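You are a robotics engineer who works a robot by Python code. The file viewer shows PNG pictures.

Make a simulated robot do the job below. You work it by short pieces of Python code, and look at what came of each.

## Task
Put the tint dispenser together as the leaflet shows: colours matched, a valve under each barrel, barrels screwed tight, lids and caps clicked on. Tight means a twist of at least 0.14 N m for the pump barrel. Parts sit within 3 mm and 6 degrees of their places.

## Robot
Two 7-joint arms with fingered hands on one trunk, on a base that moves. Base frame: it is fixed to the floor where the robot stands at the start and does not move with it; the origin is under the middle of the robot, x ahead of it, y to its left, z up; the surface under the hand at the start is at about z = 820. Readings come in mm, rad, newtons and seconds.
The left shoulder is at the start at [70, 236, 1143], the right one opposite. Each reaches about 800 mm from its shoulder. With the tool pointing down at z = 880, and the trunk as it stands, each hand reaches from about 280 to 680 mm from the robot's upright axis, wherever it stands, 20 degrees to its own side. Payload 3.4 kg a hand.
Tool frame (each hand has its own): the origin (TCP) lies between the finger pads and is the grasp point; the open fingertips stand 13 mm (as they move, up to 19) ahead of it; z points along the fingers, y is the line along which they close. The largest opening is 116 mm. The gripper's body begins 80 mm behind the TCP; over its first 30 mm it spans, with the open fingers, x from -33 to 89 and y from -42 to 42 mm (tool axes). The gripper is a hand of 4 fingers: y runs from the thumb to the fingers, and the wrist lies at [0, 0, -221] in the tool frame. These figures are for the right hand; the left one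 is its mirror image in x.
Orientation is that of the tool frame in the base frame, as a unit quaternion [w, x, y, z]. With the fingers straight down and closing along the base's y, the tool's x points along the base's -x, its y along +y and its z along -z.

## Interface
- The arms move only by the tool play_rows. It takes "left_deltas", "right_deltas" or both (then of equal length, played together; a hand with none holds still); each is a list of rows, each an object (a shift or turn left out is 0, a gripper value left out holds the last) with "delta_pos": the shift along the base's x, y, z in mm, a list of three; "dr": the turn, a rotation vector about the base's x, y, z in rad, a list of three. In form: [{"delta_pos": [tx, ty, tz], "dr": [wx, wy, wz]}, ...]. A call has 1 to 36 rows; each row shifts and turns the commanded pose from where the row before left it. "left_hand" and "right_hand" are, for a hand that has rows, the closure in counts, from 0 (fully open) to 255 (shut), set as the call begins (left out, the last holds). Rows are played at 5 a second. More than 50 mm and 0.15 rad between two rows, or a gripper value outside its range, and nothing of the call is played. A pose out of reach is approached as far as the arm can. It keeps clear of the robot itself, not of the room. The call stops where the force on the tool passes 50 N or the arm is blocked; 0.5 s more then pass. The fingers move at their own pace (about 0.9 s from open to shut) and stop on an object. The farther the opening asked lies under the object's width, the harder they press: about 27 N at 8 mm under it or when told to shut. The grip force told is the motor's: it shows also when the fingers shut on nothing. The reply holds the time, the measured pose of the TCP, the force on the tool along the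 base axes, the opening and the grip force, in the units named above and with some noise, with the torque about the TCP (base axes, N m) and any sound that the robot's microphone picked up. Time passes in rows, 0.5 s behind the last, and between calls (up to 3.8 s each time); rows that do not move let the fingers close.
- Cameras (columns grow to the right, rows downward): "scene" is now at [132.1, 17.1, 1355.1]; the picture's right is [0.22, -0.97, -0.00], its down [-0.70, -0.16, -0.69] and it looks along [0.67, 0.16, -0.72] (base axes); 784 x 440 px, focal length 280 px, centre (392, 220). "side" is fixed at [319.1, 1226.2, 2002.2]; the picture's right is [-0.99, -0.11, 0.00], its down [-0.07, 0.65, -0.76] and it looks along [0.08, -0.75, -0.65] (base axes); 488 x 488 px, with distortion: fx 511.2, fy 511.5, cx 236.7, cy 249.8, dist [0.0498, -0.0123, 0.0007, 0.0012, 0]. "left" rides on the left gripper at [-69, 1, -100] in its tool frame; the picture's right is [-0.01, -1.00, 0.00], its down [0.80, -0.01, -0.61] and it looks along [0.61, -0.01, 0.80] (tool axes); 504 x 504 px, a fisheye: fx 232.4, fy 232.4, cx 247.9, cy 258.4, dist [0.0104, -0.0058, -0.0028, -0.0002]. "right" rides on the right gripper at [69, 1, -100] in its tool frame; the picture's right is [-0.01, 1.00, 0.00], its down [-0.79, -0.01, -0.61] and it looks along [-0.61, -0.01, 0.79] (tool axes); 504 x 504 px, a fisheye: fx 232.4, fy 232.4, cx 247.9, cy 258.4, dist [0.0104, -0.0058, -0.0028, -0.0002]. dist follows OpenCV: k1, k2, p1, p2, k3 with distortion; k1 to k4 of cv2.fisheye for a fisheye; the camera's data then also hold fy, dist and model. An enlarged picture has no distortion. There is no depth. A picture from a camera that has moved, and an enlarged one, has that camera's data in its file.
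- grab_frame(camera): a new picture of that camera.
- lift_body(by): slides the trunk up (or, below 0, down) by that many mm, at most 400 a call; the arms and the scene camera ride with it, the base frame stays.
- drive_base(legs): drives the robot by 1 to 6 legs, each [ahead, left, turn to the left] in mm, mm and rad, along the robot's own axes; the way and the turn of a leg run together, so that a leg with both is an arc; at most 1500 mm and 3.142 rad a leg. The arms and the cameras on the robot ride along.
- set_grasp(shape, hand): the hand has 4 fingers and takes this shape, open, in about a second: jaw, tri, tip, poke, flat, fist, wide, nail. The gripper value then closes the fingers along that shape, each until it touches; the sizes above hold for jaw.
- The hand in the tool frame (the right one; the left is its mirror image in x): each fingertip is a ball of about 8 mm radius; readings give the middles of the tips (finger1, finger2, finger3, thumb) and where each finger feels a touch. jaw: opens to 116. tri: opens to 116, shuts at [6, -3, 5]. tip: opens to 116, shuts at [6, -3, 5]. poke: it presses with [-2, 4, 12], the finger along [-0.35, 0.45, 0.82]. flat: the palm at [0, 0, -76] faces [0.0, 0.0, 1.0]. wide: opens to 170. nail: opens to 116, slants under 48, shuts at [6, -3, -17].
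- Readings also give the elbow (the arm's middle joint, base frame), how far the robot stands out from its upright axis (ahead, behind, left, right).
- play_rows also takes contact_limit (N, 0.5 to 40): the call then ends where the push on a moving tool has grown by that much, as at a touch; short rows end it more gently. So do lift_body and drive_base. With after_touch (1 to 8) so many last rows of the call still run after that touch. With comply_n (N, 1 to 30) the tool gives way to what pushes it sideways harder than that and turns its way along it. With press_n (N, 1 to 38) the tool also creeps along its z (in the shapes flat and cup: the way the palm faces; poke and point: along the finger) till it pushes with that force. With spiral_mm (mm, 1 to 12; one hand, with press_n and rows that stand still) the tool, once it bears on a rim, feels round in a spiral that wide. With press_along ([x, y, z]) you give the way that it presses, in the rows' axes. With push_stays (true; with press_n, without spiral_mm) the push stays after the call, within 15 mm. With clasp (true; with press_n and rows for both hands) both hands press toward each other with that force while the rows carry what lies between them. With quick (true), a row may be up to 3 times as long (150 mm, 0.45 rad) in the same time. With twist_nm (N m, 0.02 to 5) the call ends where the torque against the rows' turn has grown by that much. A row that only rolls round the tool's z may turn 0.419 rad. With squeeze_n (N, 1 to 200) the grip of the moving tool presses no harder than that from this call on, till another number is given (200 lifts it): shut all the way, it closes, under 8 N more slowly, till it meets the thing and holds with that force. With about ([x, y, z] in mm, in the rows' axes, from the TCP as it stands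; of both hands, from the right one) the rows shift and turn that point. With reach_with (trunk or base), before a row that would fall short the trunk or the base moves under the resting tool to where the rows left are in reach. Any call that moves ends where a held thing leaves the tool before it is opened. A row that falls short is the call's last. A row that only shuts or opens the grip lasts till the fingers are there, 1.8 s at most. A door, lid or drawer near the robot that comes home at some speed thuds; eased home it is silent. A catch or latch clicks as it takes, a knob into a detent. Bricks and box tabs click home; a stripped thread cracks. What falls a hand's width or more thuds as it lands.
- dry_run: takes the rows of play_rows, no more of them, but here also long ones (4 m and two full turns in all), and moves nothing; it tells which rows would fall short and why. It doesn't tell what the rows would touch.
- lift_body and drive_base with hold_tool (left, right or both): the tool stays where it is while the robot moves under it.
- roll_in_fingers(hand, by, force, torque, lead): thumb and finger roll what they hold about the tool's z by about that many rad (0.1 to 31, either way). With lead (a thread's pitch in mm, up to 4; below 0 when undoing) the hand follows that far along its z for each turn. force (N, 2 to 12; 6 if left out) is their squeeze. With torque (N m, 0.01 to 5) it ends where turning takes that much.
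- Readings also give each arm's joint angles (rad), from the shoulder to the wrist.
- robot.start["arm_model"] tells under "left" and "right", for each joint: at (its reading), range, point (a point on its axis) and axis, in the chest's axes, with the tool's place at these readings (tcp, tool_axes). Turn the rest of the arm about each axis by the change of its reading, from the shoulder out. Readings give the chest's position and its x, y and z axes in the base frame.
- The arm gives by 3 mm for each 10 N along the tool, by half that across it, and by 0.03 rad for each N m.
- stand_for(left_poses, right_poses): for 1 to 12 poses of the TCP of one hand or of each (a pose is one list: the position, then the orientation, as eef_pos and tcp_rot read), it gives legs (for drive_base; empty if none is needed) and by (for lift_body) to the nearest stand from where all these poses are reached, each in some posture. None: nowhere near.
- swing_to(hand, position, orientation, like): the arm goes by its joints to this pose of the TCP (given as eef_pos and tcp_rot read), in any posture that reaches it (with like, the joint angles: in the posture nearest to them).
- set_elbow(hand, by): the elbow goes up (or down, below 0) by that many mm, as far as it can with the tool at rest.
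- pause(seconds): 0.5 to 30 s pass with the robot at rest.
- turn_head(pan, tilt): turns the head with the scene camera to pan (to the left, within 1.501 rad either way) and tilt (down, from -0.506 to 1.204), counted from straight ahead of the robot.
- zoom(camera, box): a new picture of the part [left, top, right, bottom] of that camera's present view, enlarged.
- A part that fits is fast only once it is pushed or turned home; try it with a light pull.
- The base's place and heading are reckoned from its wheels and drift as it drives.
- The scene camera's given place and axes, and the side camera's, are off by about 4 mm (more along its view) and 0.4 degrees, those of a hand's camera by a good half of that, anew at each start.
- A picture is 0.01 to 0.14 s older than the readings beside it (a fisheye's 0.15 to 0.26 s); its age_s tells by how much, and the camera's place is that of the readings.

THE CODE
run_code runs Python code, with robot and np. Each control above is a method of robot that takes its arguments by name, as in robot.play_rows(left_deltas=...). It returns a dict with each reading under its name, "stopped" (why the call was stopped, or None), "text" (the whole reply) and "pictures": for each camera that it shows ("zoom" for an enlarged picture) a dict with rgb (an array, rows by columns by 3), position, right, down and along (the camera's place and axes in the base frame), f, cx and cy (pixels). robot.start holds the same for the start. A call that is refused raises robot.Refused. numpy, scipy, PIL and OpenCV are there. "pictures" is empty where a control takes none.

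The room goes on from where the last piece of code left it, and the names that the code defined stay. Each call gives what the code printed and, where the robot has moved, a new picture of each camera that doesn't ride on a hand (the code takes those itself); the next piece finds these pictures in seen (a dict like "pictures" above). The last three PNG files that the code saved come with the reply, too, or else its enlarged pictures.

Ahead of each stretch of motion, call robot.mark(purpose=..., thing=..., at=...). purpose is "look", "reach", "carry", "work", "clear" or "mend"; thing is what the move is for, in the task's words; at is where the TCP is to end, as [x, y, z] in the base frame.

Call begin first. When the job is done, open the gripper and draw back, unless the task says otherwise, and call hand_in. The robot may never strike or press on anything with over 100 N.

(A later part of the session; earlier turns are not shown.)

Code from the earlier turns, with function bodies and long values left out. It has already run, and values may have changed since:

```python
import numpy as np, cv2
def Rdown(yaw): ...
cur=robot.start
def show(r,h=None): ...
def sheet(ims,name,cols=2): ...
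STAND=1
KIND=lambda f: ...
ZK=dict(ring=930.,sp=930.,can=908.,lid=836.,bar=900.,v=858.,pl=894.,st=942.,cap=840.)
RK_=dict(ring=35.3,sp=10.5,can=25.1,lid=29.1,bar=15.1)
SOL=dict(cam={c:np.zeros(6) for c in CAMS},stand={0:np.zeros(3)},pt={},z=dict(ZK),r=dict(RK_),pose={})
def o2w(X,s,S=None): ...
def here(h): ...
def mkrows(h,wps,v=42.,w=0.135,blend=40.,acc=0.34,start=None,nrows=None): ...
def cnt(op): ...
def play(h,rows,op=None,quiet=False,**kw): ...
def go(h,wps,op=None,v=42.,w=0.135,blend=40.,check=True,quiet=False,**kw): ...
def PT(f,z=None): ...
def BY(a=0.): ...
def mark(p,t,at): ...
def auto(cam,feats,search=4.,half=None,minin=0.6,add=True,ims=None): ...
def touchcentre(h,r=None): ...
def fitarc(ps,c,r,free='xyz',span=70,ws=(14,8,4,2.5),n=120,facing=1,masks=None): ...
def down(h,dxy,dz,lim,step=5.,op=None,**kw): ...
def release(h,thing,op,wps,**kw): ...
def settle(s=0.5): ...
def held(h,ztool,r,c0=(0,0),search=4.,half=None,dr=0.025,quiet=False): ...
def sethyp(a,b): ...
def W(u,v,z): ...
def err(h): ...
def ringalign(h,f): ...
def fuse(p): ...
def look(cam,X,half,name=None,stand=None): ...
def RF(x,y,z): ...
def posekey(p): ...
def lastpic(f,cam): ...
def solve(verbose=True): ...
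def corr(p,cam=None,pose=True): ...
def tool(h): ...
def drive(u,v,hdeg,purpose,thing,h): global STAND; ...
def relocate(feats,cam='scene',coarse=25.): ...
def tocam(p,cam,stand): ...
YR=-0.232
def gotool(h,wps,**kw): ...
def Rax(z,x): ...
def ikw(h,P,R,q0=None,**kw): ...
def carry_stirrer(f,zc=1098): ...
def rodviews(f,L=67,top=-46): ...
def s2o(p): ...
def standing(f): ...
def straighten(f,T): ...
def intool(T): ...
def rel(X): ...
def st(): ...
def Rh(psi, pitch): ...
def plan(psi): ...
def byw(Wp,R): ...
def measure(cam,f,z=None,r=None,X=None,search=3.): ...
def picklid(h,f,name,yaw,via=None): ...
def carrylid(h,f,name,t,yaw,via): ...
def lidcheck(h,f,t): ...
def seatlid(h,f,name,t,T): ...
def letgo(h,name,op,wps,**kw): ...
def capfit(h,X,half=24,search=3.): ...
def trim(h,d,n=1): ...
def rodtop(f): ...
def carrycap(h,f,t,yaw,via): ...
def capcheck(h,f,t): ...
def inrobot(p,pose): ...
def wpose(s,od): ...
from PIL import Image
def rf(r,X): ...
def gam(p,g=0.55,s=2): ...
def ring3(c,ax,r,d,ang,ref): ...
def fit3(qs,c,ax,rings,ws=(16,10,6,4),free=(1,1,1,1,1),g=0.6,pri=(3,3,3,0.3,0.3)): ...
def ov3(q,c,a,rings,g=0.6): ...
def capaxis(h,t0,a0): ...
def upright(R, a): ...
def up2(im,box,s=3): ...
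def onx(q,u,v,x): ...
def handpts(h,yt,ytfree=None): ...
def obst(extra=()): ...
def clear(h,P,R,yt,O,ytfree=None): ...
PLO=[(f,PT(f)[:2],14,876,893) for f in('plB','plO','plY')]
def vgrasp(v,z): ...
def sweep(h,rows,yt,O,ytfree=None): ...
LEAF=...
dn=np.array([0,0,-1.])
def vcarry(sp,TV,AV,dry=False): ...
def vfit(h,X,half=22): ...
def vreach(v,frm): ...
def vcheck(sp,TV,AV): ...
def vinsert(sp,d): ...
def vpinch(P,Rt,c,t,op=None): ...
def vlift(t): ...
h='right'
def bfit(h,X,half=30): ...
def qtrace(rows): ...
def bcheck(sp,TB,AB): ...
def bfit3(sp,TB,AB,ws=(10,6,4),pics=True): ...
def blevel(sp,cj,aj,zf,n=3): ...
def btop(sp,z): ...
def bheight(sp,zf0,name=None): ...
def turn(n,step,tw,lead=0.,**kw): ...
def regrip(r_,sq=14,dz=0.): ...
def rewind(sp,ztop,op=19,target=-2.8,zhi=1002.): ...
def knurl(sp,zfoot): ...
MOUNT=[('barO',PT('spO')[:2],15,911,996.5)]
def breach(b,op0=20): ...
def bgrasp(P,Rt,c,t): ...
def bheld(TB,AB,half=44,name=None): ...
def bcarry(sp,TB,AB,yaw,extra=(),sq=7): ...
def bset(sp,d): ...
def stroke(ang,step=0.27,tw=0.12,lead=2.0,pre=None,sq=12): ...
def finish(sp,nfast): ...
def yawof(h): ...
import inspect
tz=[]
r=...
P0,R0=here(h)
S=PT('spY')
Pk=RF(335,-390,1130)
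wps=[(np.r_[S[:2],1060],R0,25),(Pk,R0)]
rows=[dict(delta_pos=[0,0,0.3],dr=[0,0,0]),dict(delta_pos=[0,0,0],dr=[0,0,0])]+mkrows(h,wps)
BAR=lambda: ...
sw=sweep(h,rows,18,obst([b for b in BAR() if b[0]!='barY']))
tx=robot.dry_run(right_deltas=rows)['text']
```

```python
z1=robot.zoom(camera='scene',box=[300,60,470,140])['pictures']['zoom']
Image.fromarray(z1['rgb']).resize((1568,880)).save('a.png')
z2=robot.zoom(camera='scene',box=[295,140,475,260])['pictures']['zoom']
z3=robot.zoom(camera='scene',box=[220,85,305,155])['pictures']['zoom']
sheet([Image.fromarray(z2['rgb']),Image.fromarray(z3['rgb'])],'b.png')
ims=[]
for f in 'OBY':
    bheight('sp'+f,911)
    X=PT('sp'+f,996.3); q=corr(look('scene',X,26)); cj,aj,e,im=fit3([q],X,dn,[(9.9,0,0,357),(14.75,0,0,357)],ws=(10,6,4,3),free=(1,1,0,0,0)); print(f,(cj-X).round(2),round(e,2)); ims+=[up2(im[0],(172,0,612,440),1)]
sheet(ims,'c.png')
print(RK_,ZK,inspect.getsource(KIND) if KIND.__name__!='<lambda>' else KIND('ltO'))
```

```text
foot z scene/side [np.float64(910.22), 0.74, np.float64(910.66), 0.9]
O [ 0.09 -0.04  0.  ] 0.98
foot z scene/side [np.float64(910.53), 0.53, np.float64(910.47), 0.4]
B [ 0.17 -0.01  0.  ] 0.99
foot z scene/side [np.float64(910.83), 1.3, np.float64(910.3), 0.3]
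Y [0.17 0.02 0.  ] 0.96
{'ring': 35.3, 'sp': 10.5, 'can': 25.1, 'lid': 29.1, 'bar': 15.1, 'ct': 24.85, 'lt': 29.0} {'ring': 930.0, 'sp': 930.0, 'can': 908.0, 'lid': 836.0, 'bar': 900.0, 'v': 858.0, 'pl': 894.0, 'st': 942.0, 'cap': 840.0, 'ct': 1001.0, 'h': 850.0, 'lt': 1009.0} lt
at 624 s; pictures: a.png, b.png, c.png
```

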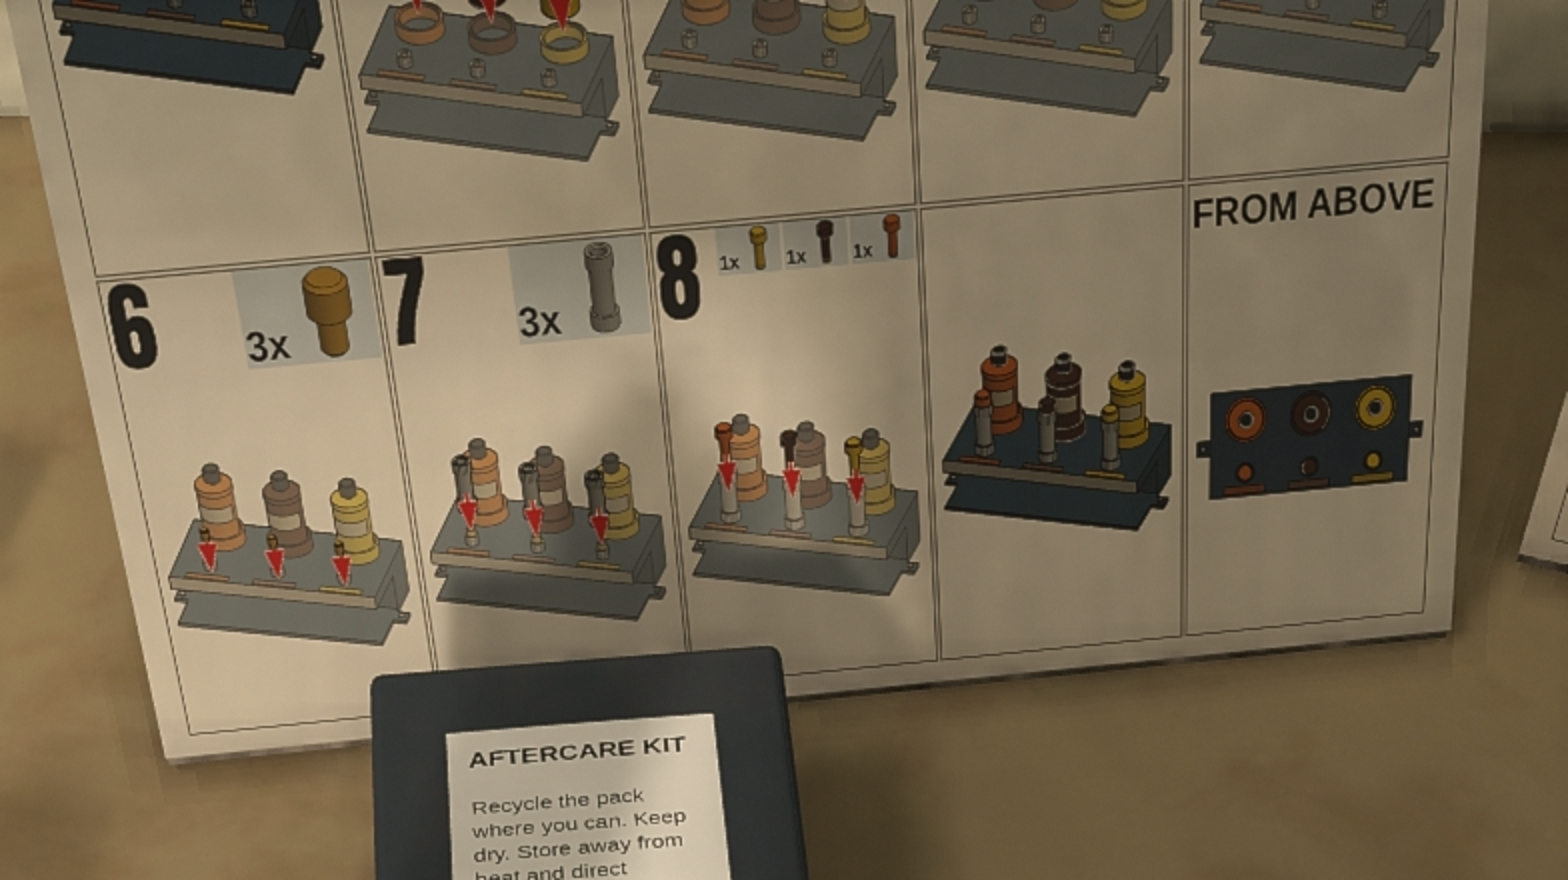

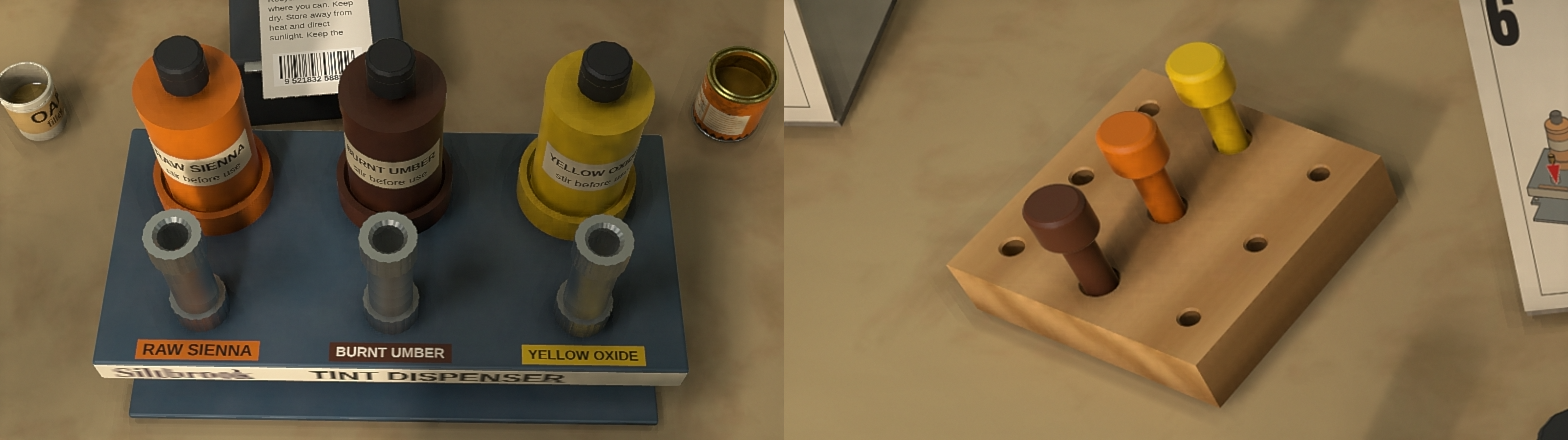

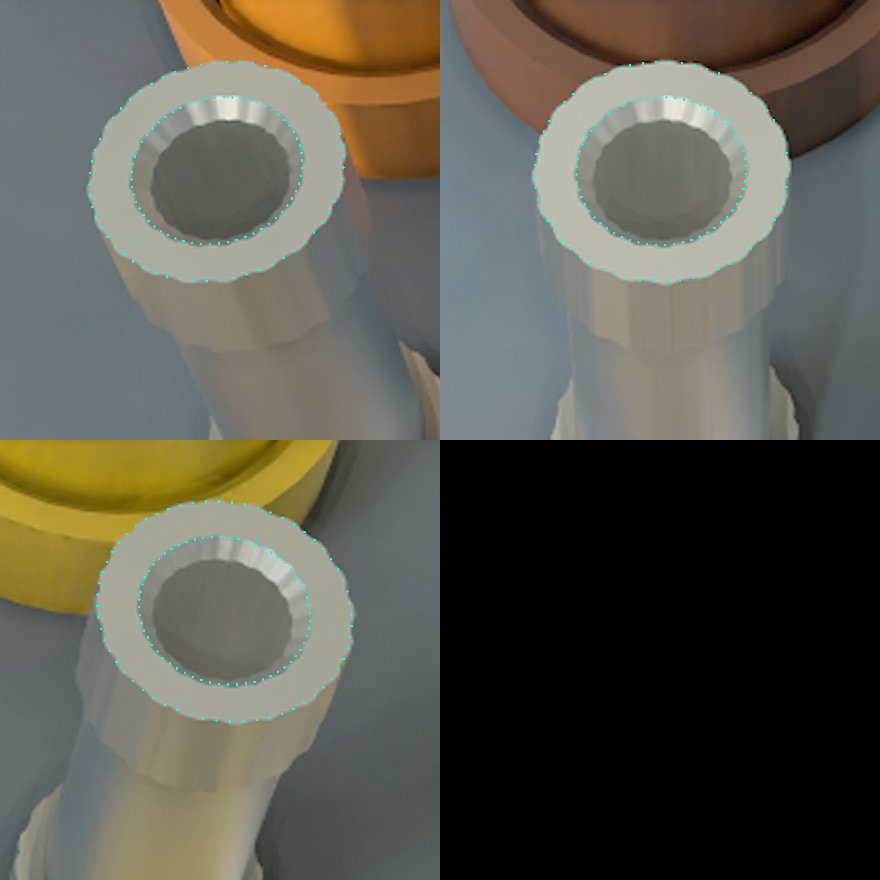

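```python
ims=[]
for f in 'BOY':
    X=PT('pl'+f); print(f,X.round(1))
    qs=corr(look('scene',X-[0,0,20],45)); qd=s2o(corr(look('side',o2w(X-[0,0,20],STAND),45)))
    rr=[(12,0),(14,2),(14,18),(6.8,44.6)]
    ims+=[up2(ov3(qs,X,dn,rr),(172,0,612,440),1),ov3(qd,X,dn,rr)]
sheet([ims[0],ims[2],ims[4],ims[1],ims[3],ims[5]],'a.png')
print(PLO,LEAF,MOUNT)
```

```text
B [560.3 -19.  892.8]
O [608.5 -28.5 892.8]
Y [657.7 -37.8 892.8]
[('plB', array([576.99041795, -29.99238422]), 14, 876, 893), ('plO', array([624.98460667, -40.62651244]), 14, 876, 893), ('plY', array([673.88573246, -50.94339483]), 14, 876, 893)] [('leaf', array([ 631.87739885, -211.61980559]), 12, 820, np.float64(835.0)), ('leaf', array([ 651.77230772, -204.31529559]), 12, 820, np.float64(872.4285714285714)), ('leaf', array([ 671.6672166, -197.0107856]), 12, 820, np.float64(909.8571428571429)), ('leaf', array([ 691.56212547, -189.7062756 ]), 12, 820, np.float64(947.2857142857142)), ('leaf', array([ 711.45703434, -182.40176561]), 12, 820, np.float64(984.7142857142857)), ('leaf', array([ 731.35194321, -175.09725561]), 12, 820, np.float64(1022.1428571428571)), ('leaf', array([ 751.24685209, -167.79274561]), 12, 820, np.float64(1059.5714285714284)), ('leaf', array([ 771.14176096, -160.48823562]), 12, 820, np.float64(1097.0)), ('cup', array([ 476.17790365, -183.42996356]), 22, 820, 868)] [('barO', array([ 311.34296291, -373.44530554]), 15, 911, 996.5), ('barB', array([ 337.37377958, -480.41730824]), 15, 911, 996.5)]
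at 624 s; pictures: a.png
```

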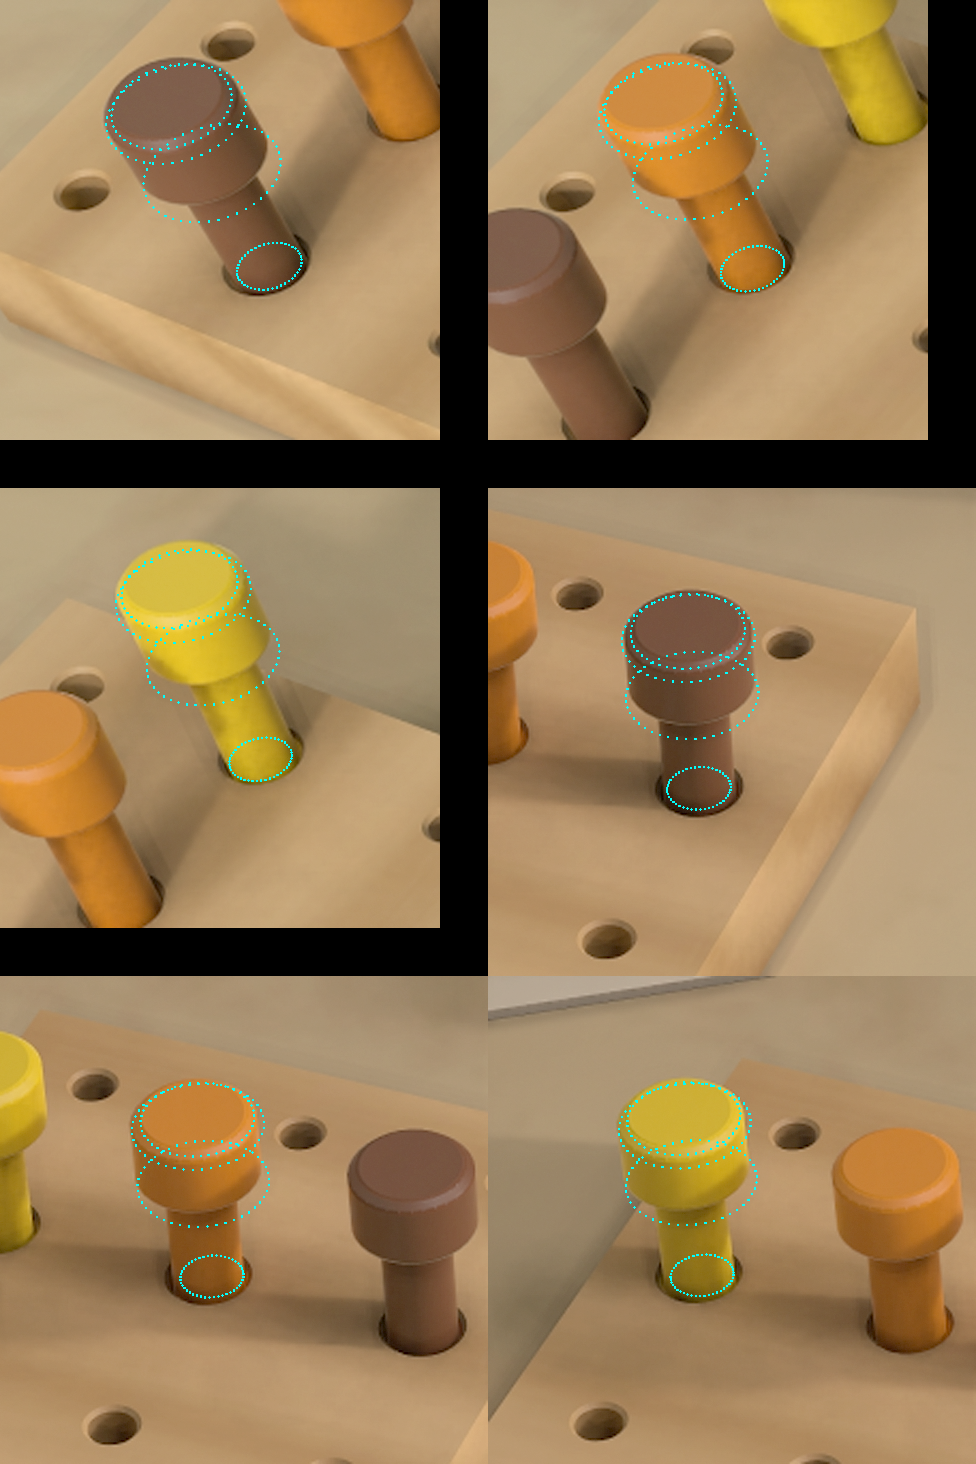

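```python
drive(20,-230,-55,'reach','plunger','left')
h='left'
show(cur,h)
relocate(['ltO','ltY'])
```

```text
leg [-19.729 375.112  -0.978] aim [  42.289 -234.95    -0.721] got [49.6, -235.5, -0.745] None
t 628.0 stopped: None base [49.6, -235.5, -0.745] chest [47.4, -236.0, 1263.7]
  left [557.1, -122.3, 1112.8] yaw -0.206 z [-0.002 -0.002 -1.   ] F [-0.1, -0.2, 0.5] T [0.0, 0.02, 0.01] open 25.2 grip 0.1 q [1.374, 1.923, -1.164, 2.231, -1.377, 1.702, -0.696] elb [391.0, 129.7, 1287.7]
  >> left_mean force: [0.03, 0.16, 0.0]
  >> right_mean force: [0.09, -0.03, 0.04]
coarse ltO [0.  1.3 0. ] 29.0 0.84
coarse ltY [-2.   0.8  0. ] 28.9 0.77
stand [ 21.70033796   8.7559251  -14.80234601] [ 0.  -0.  -0.   0.   0.2]
at 628 s; pictures: scene, side, 1847_zoom.png, 1849_zoom.png
```

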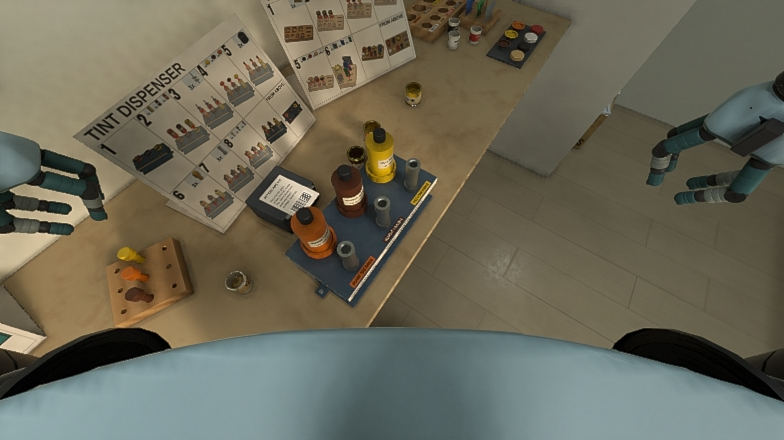

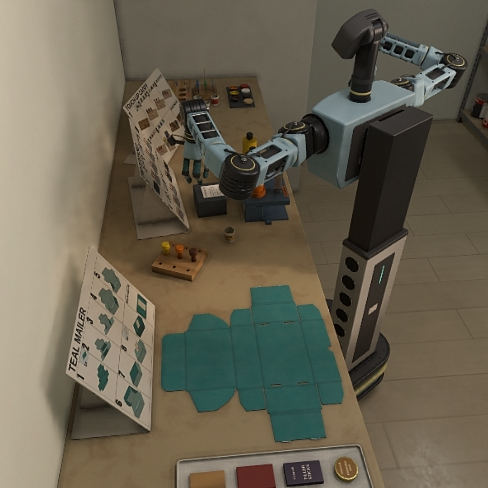

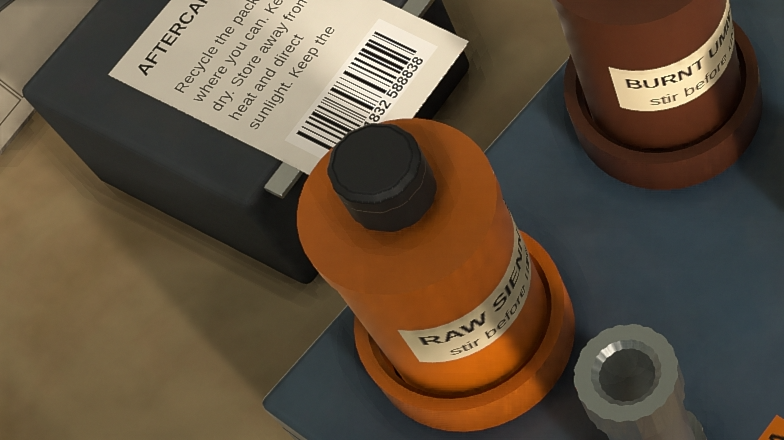

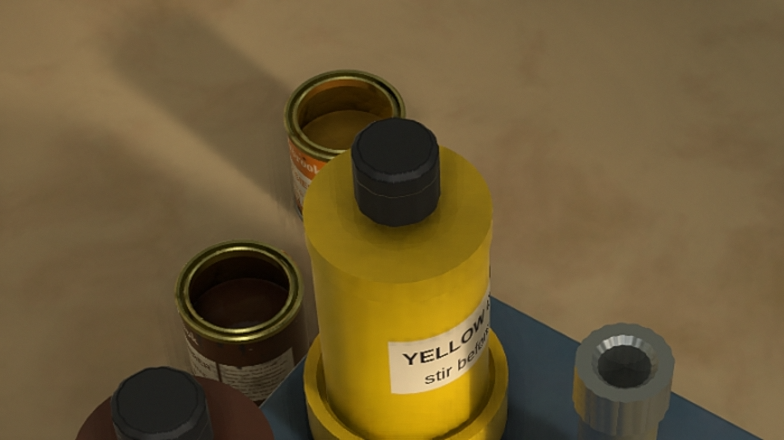

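```python
ims=auto('scene',['ltO','ltB','ltY'],minin=0.55); solve(False); print(SOL['stand'][STAND])
ims=[]
for f in 'OBY':
    X=PT('sp'+f,996.3); q=corr(look('scene',X,26)); cj,aj,e,im=fit3([q],X,dn,[(9.9,0,0,357),(14.75,0,90,270)],ws=(10,6,4,3),free=(1,1,0,0,0)); print(f,X.round(1),(cj-X).round(2),round(e,2)); ims+=[up2(im[0],(172,0,612,440),1)]
PQ={}
for f in 'BOY':
    X=PT('pl'+f)
    qs=corr(look('scene',X-[0,0,20],45)); qd=s2o(corr(look('side',o2w(X-[0,0,20],STAND),45))); ql=corr(look('left',X-[0,0,20],45)); PQ[f]=(qs,qd,ql)
    rr=[(11.7,0),(13.5,1.8),(13.5,15),(7.5,44.6)]
    ims+=[up2(ov3(qs,X,dn,rr),(172,0,612,440),1),ov3(qd,X,dn,rr),ov3(ql,X,dn,rr)]
sheet(ims,'a.png',3)
```

```text
scene ltO shift [-0.1  0. ] r 29.00 rms 0.46 inl 0.79
scene ltB shift [0.1 0.3] r 28.93 rms 0.36 inl 0.87
scene ltY shift [-0.1  0.1] r 28.91 rms 0.47 inl 0.76
[21.73795143  8.72434366 -0.02977238]
O [ 311.2 -371.3  996.3] [-0.11 -0.27  0.  ] 1.0
B [ 336.2 -478.5  996.3] [ 0.03 -0.3   0.  ] 0.86
Y [ 361.3 -585.7  996.3] [ 0.19 -0.32  0.  ] 0.56
at 628 s; pictures: none, as the robot has not moved
```

View a.png

```text
The path a.png is not an absolute path, it should start with `/`. Maybe you meant /a.png?
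```

```python
sheet(ims[3:],'a.png',3)
import os; print(os.getcwd())
```

```text
/workdir/runs/start0
at 628 s; pictures: a.png
```

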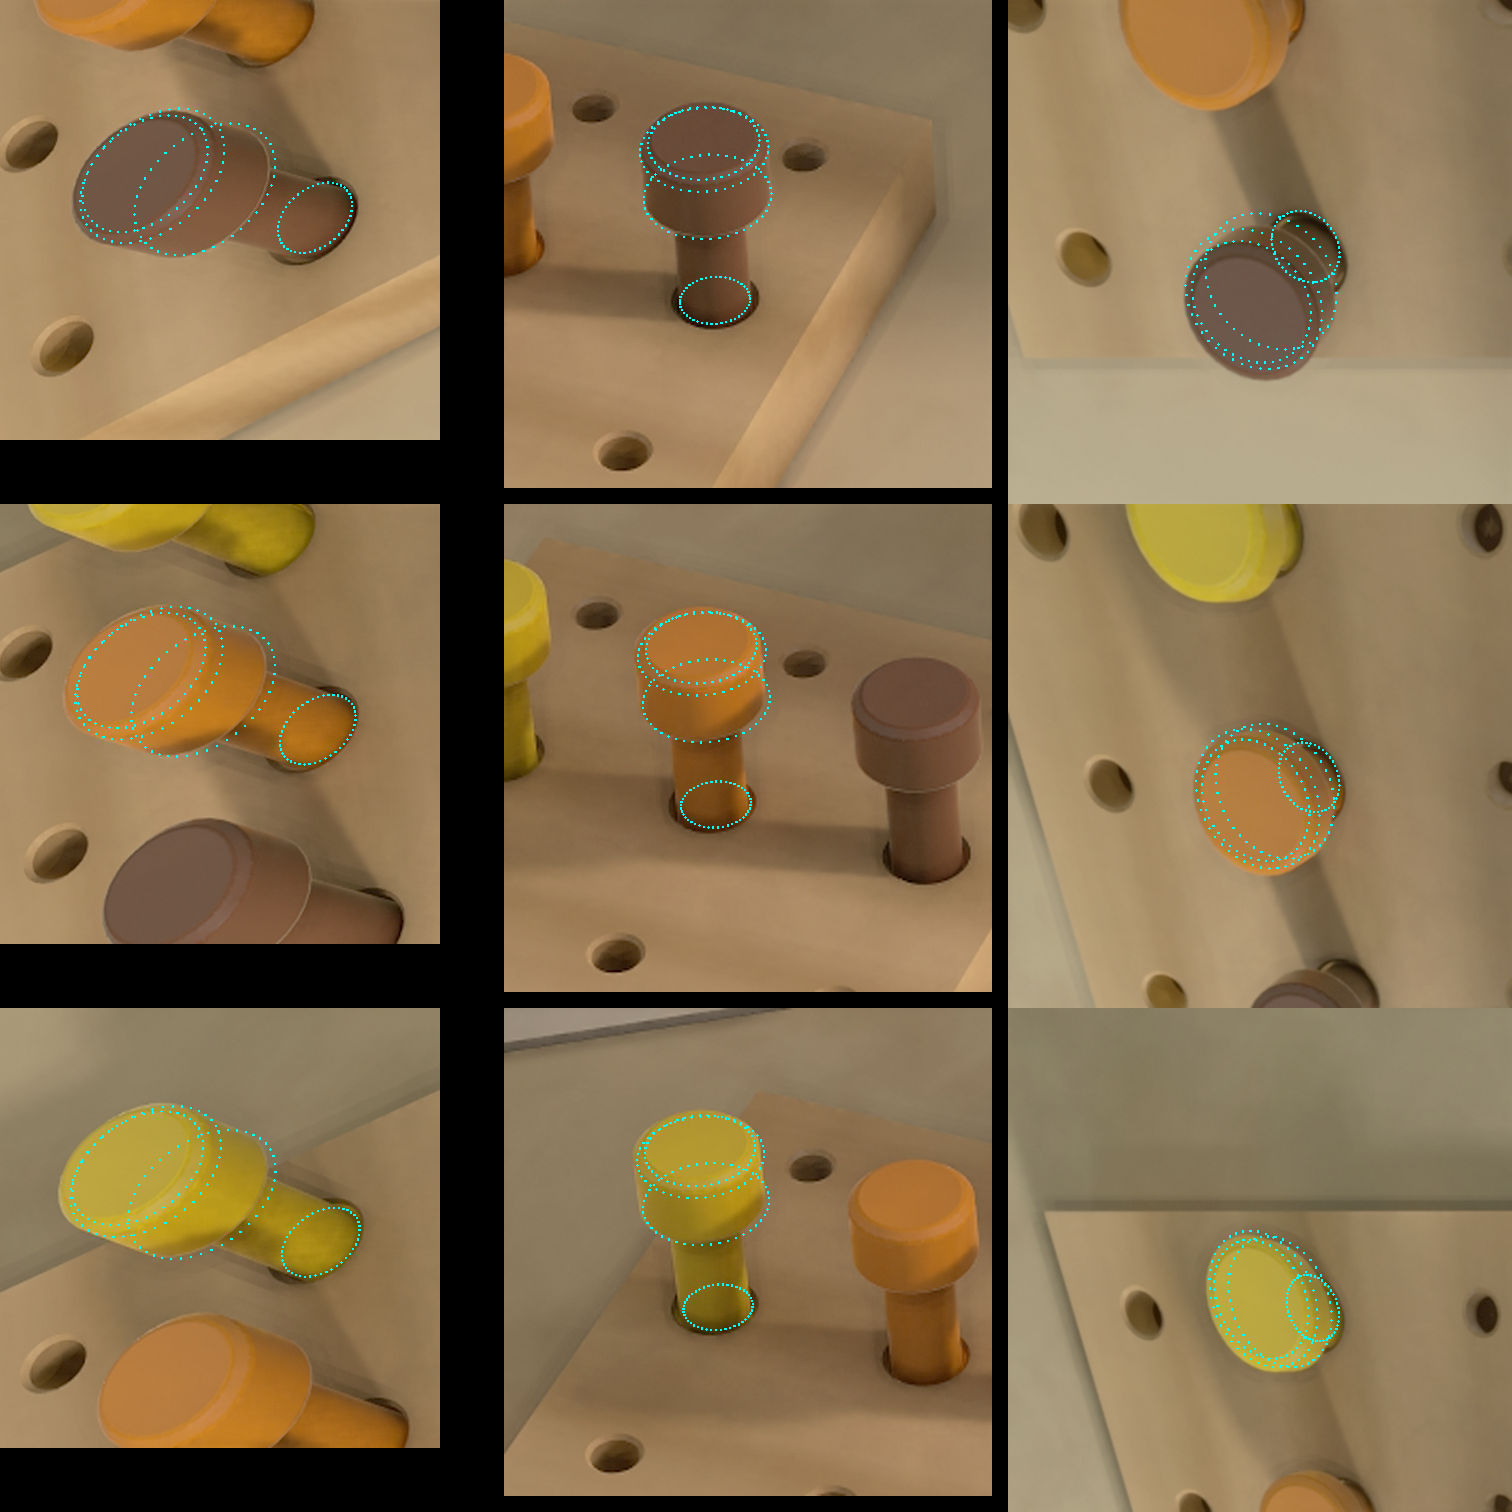

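```python
def plrings(r,hh,k,top=True): return [(r,1.8,110,250,k),(r,hh,-70,70,k)]
for r in(13.0,13.3,13.6):
  for hh in(14,15,16):
    out=[]
    for f in 'BOY':
        X=PT('pl'+f,894); qs,qd,ql=PQ[f]
        cj,aj,e,im=fit3([qs,qd],X,dn,plrings(r,hh,0)+plrings(r,hh,1),ws=(10,6,4,3),free=(1,1,1,0,0)); out.append(((cj-X).round(1).tolist(),round(e,2)))
    print(r,hh,out)
YRo=YR-SOL['stand'][STAND][2]; RP=Rdown(YRo)
PLO=[('pl'+f,PT('pl'+f)[:2],14,848,895) for f in 'BOY']
LEAF=[('leaf',W(589+147*t,-332+20*t,0)[:2],12,820,835+262*t) for t in np.linspace(0,1,8)]+[('cup',W(443,-271,0)[:2],22,820,868)]
TP=np.array([-18.6,0,-3.])
for f in 'BOY':
    G=PT('pl'+f,894)-RP.apply(TP); Hv=PT('sp'+f,1078)-RP.apply(TP)
    wps=[(G+[0,0,55],RP,20),(W(520,-290,1125),RP,90),({'B':W(360,-490,1128),'O':W(345,-425,1128),'Y':W(375,-540,1128)}[f],RP,70),(np.r_[Hv[:2],1118],RP,25),(Hv,RP)]
    rows=mkrows(h,wps,start=(G,RP))
    pre=[dict(delta_pos=(G-here(h)[0]).tolist(),dr=(RP*here(h)[1].inv()).as_rotvec().tolist())]
    tx=robot.dry_run(left_deltas=pre+rows+[dict(delta_pos=[0,0,-70])])['text']; print(f,len(rows),tx[:400])
```

```text
13.0 14 [([-0.3, 0.5, 1.0], 0.15), ([0.2, 0.4, 1.0], 0.6), ([-0.0, -0.1, 0.0], 0.74)]
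13.0 15 [([-0.2, 0.5, 0.5], 1.46), ([0.3, 0.5, 0.8], 1.3), ([0.3, 0.8, 1.0], 1.14)]
13.0 16 [([-0.2, 0.5, 0.9], 0.51), ([0.5, 0.6, 1.0], 0.6), ([0.5, 0.5, 1.1], 0.51)]
13.3 14 [([-0.1, 0.8, -0.0], 0.72), ([0.3, 0.5, 0.3], 1.47), ([0.4, 0.9, 0.6], 1.12)]
13.3 15 [([-0.3, 0.5, 0.4], 0.68), ([0.5, 0.7, 0.5], 0.57), ([0.5, 0.5, 0.7], 0.99)]
13.3 16 [([-0.4, 0.5, 0.8], 0.53), ([0.7, 0.5, 0.8], 0.5), ([0.5, 0.5, 1.0], 0.5)]
13.6 14 [([-0.2, 0.6, -0.1], 0.54), ([0.5, 0.7, 0.1], 0.97), ([0.5, 0.6, 0.2], 1.19)]
13.6 15 [([-0.3, 0.5, 0.3], 0.99), ([0.7, 0.5, 0.3], 0.52), ([0.6, 0.5, 0.6], 0.48)]
13.6 16 [([-0.3, 0.3, 0.7], 0.86), ([0.7, 0.5, 0.7], 0.98), ([0.6, 0.4, 0.9], 0.61)]
B 19 every row is in reach
left fingertips at the last pose, as now bent (base frame): [[341.0, -459.0, 1000.0], [303.0, -452.0, 1000.0], [295.0, -491.0, 999.0], [332.0, -499.0, 999.0]]
O 18 every row is in reach
left fingertips at the last pose, as now bent (base frame): [[316.0, -351.0, 1000.0], [278.0, -345.0, 1000.0], [270.0, -384.0, 999.0], [307.0, -391.0, 999.0]]
Y 21 every row is in reach
left fingertips at the last pose, as now bent (base frame): [[366.0, -566.0, 1000.0], [328.0, -559.0, 1000.0], [320.0, -598.0, 999.0], [357.0, -606.0, 999.0]]
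at 628 s; pictures: scene, side
```

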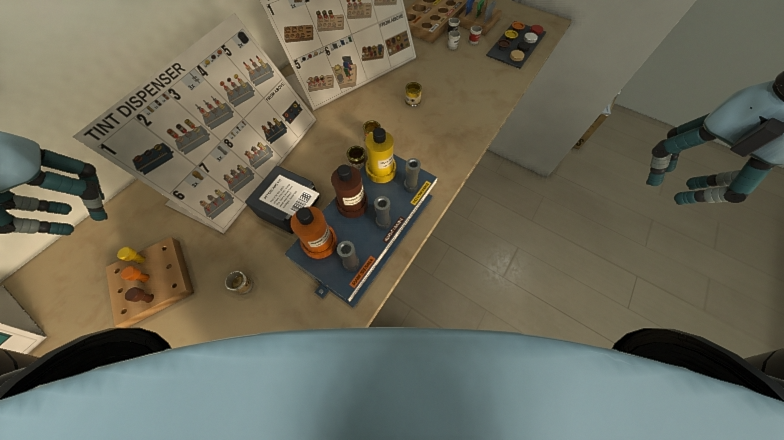

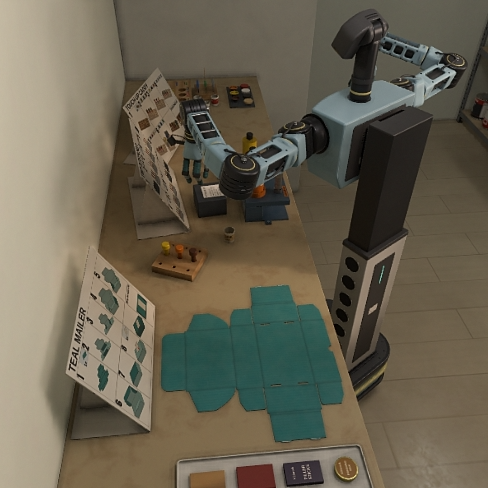

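```python
PR,PH,PZ=13.4,15.3,894.6
PLP={'B':PT('plB',PZ)+[-0.3,0.5,0],'O':PT('plO',PZ)+[0.6,0.6,0],'Y':PT('plY',PZ)+[0.5,0.5,0]}
def pltop(f,name='a.png'):
    P,Rt=tool(h); X=PLP[f]; q=corr(look(h,X-[0,0,10],32))
    cj,aj,e,ims=fit3([q],X,dn,[(PR,1.8,105,255),(PR,PH,-70,70)],ws=(22,12,6,4,3),free=(1,1,0,0,0))
    t=Rt.inv().apply(cj-P); print('top in tool',t.round(2),round(e,2),'seen - model',(cj-X).round(1),'tool z',Rt.apply([0,0,1]).round(3),cur[h+'_fingertips'])
    ims[0].resize((1008,1008)).save(name); return t,P,Rt,cj
G=PLP['B']-RP.apply([-18.6,0,16])
wps=[(G+[0,0,70],RP,50),(G,RP)]
rows=mkrows(h,wps); print(min(sweep(h,rows,30,PLO+LEAF)),len(rows))
mark('reach','plunger',G); go(h,wps,op=42)
t,P,Rt,cj=pltop('B')
```

```text
(10.1, 'plB') 8
t 630.1 stopped: None base [49.7, -235.5, -0.745] chest [46.7, -235.7, 1272.7]
  left [543.3, -14.9, 909.3] yaw -0.206 z [-0.004 -0.004 -1.   ] F [-0.1, 0.2, -0.7] T [0.03, 0.02, 0.01] open 42.1 grip 0.0 q [1.211, 2.086, -1.845, 2.119, -1.733, 0.979, -0.974] elb [351.9, 145.1, 1305.0]
  >> left joints allow a turn about the tool's z of: [1.92, -4.014]
top in tool [-21.25  -1.2   14.24] 1.46 seen - model [ 1.4 -1.5  0. ] tool z [-0.003 -0.003 -1.   ] [[-19.2, 29.6, 4.6], [18.9, 28.6, 3.8], [19.6, -29.4, 4.7], [-18.7, -28.8, 4.7]]
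at 630 s; pictures: scene, side, a.png
```

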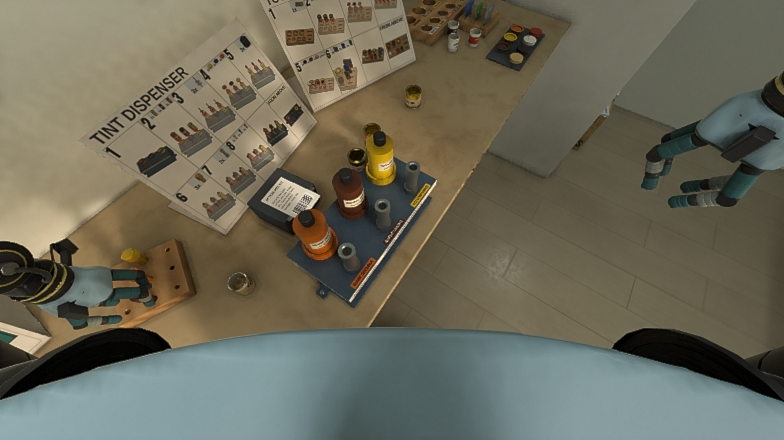

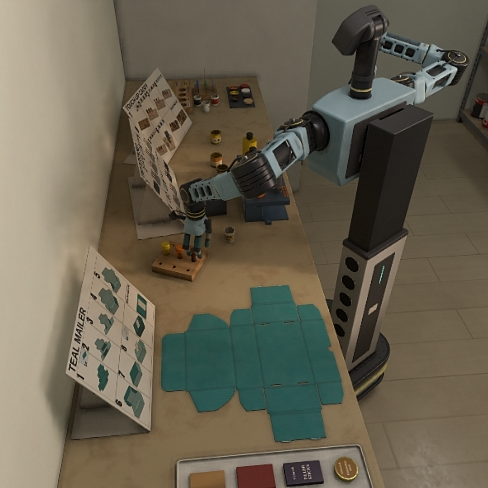

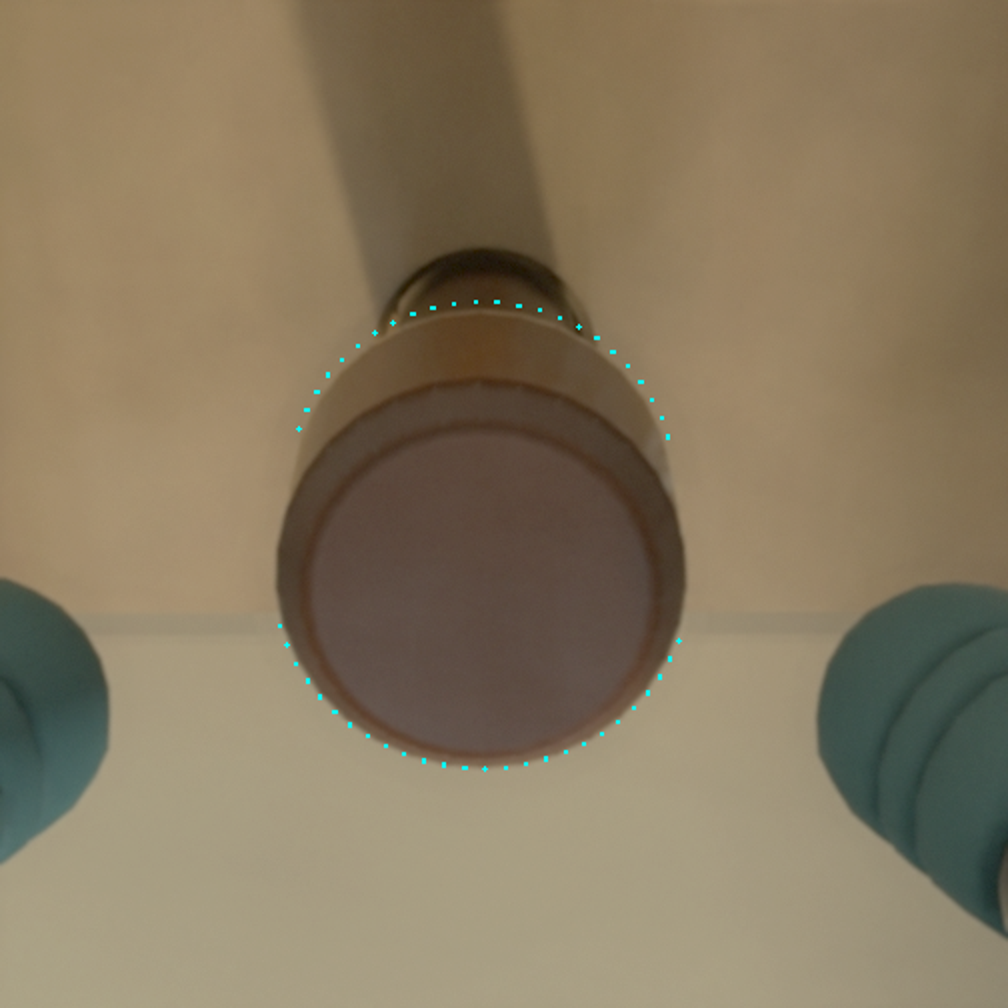

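```python
X=PLP['B']; q=corr(look(h,X-[0,0,10],32)); qd=s2o(corr(look('side',o2w(X-[0,0,20],STAND),45)))
for r,c,hh in [(13,2,16),(13,2,15),(13,1.8,16),(13.2,2,16),(12.8,2,16),(13,2,14)]:
    cj,aj,e,ims=fit3([q],cj*[1,1,0]+[0,0,895],dn,[(r-c,0,0,357),(r,c,0,357),(r,hh,-60,60)],ws=(6,4,3),free=(1,1,1,0,0))
    print(r,c,hh,cj.round(2),Rt.inv().apply(cj-P).round(2),round(e,2))
cj,aj,e,ims=fit3([q,qd],cj*[1,1,0]+[0,0,895],dn,[(11,0,0,357),(13,2,0,357),(13,16,-60,60),(13,16,-60,60,1),(13,2,120,240,1)],ws=(6,4,3),free=(1,1,1,1,1))
print(cj.round(2),aj.round(3),Rt.inv().apply(cj-P).round(2),round(e,2))
sheet([ims[0].resize((900,900)),ims[1].resize((900,900))],'a.png')
```

```text
13 2 16 [564.37 -20.04 894.97] [-21.08  -1.14  13.87] 1.05
13 2 15 [564.52 -20.06 895.23] [-21.24  -1.13  13.61] 1.03
13 1.8 16 [564.63 -20.   895.22] [-21.33  -1.05  13.62] 0.62
13.2 2 16 [563.71 -19.88 893.4 ] [-20.41  -1.11  15.44] 1.28
12.8 2 16 [564.85 -20.13 896.35] [-21.57  -1.13  12.49] 0.9
13 2 14 [564.8  -20.09 895.6 ] [-21.52  -1.1   13.24] 0.6
[563.97 -19.89 894.11] [ 0.004 -0.012 -1.   ] [-20.66  -1.07  14.73] 0.9
at 630 s; pictures: a.png
```

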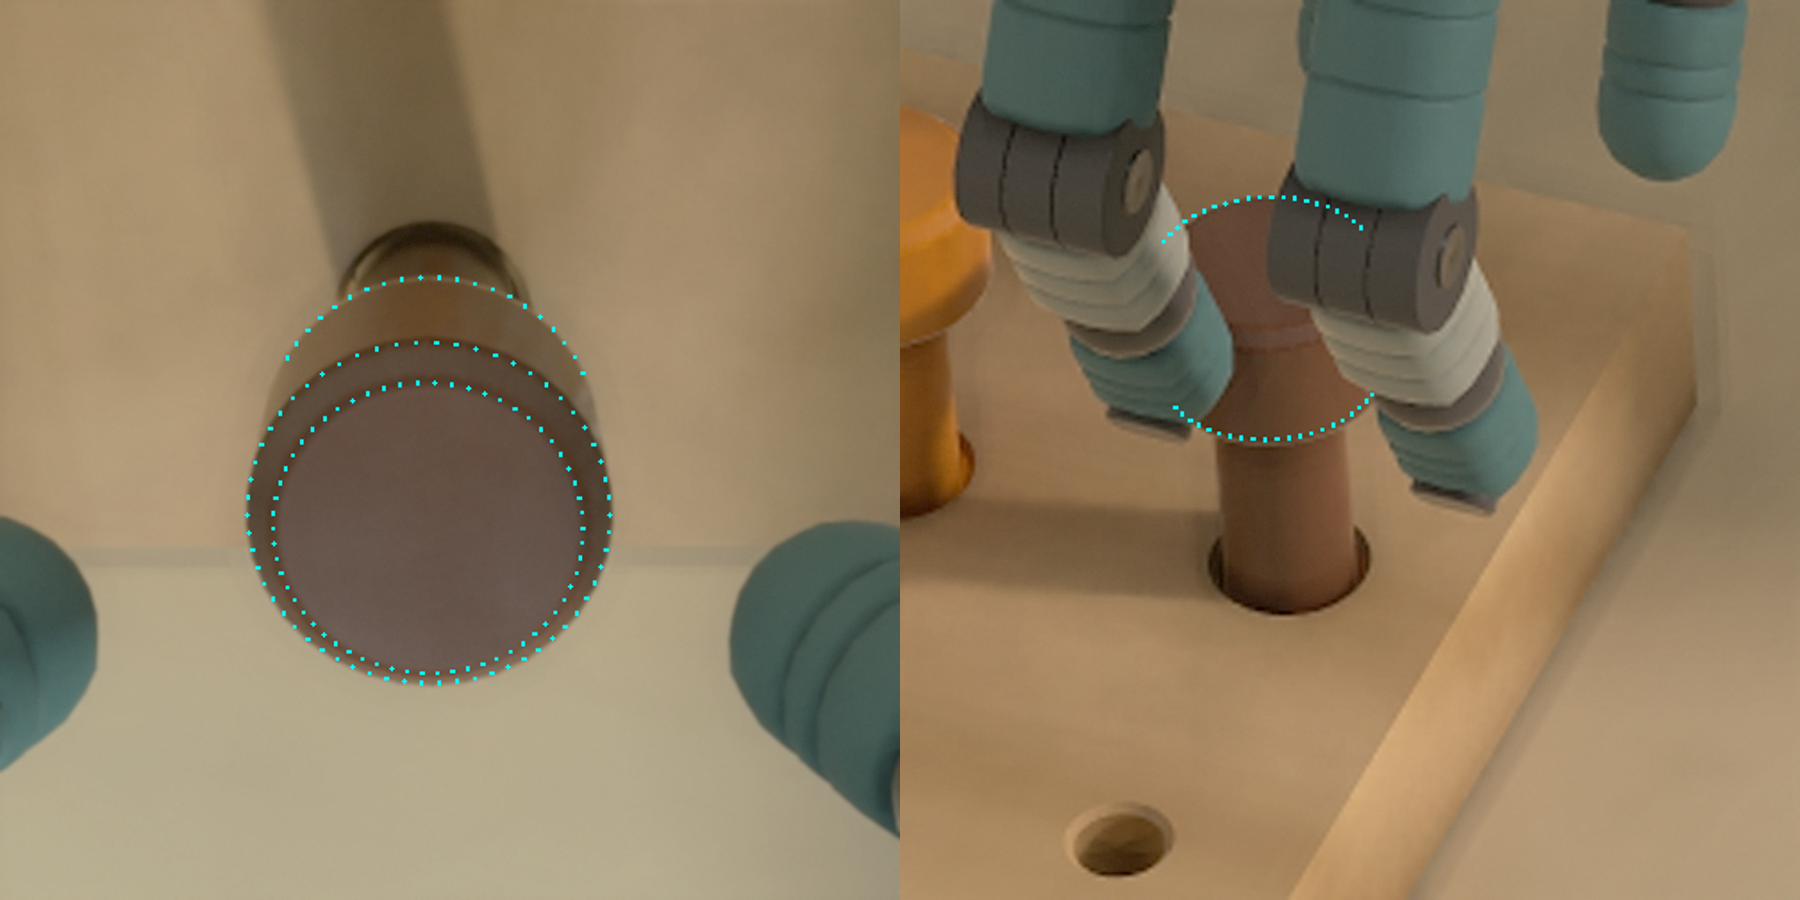

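```python
PR,PH,PZ=13.0,16.,895.
for f in PLP: PLP[f][2]=PZ
PRG=[(11.1,0,0,357),(13,1.9,0,357),(13,16,-60,60)]
def pltop(f,name='a.png',t0=None):
    P,Rt=tool(h); X=PLP[f] if t0 is None else np.r_[(P+Rt.apply(t0))[:2],PZ]; q=corr(look(h,X-[0,0,10],32))
    c0,_,_,_=fit3([q],X,dn,[(PR,1.9,105,255),(PR,PH,-70,70)],ws=(24,14,8),free=(1,1,0,0,0))
    cj,aj,e,ims=fit3([q],c0,dn,PRG,ws=(8,5,3),free=(1,1,1,0,0),pri=(3,3,0.5,.3,.3))
    t=Rt.inv().apply(cj-P); print('top in tool',t.round(2),round(e,2),'seen - model',(cj-PLP[f]).round(1),'tool z',Rt.apply([0,0,1]).round(3),cur[h+'_fingertips'])
    ims[0].resize((1008,1008)).save(name); return t,P,Rt,cj
TG=np.array([-18.7,0,-3.5])
def pldown(t,Rt):
    d=Rt.apply(t-TG); mark('reach','plunger',here(h)[0]+d)
    rows=[dict(delta_pos=[0.7*d[0],0.7*d[1],0.3*d[2]]),dict(delta_pos=[0.3*d[0],0.3*d[1],0.45*d[2]]),dict(delta_pos=[0,0,0.25*d[2]])]
    play(h,rows,36,quiet=True); print(cur['stopped'],cur[h+'_eef_pos'])
pldown(np.array([-21.1,-1.1,13.9]),Rt)
t,P,Rt,cj=pltop('B',t0=TG)
```

```text
None [546.7, -17.9, 892.9]
top in tool [-18.11   0.28  -4.78] 0.78 seen - model [ 0.9 -1.9  2.1] tool z [-0.001 -0.002 -1.   ] [[-18.4, 25.6, 4.8], [18.8, 26.6, 4.6], [19.2, -25.8, 5.3], [-18.8, -25.6, 4.4]]
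at 632 s; pictures: scene, side, a.png
```

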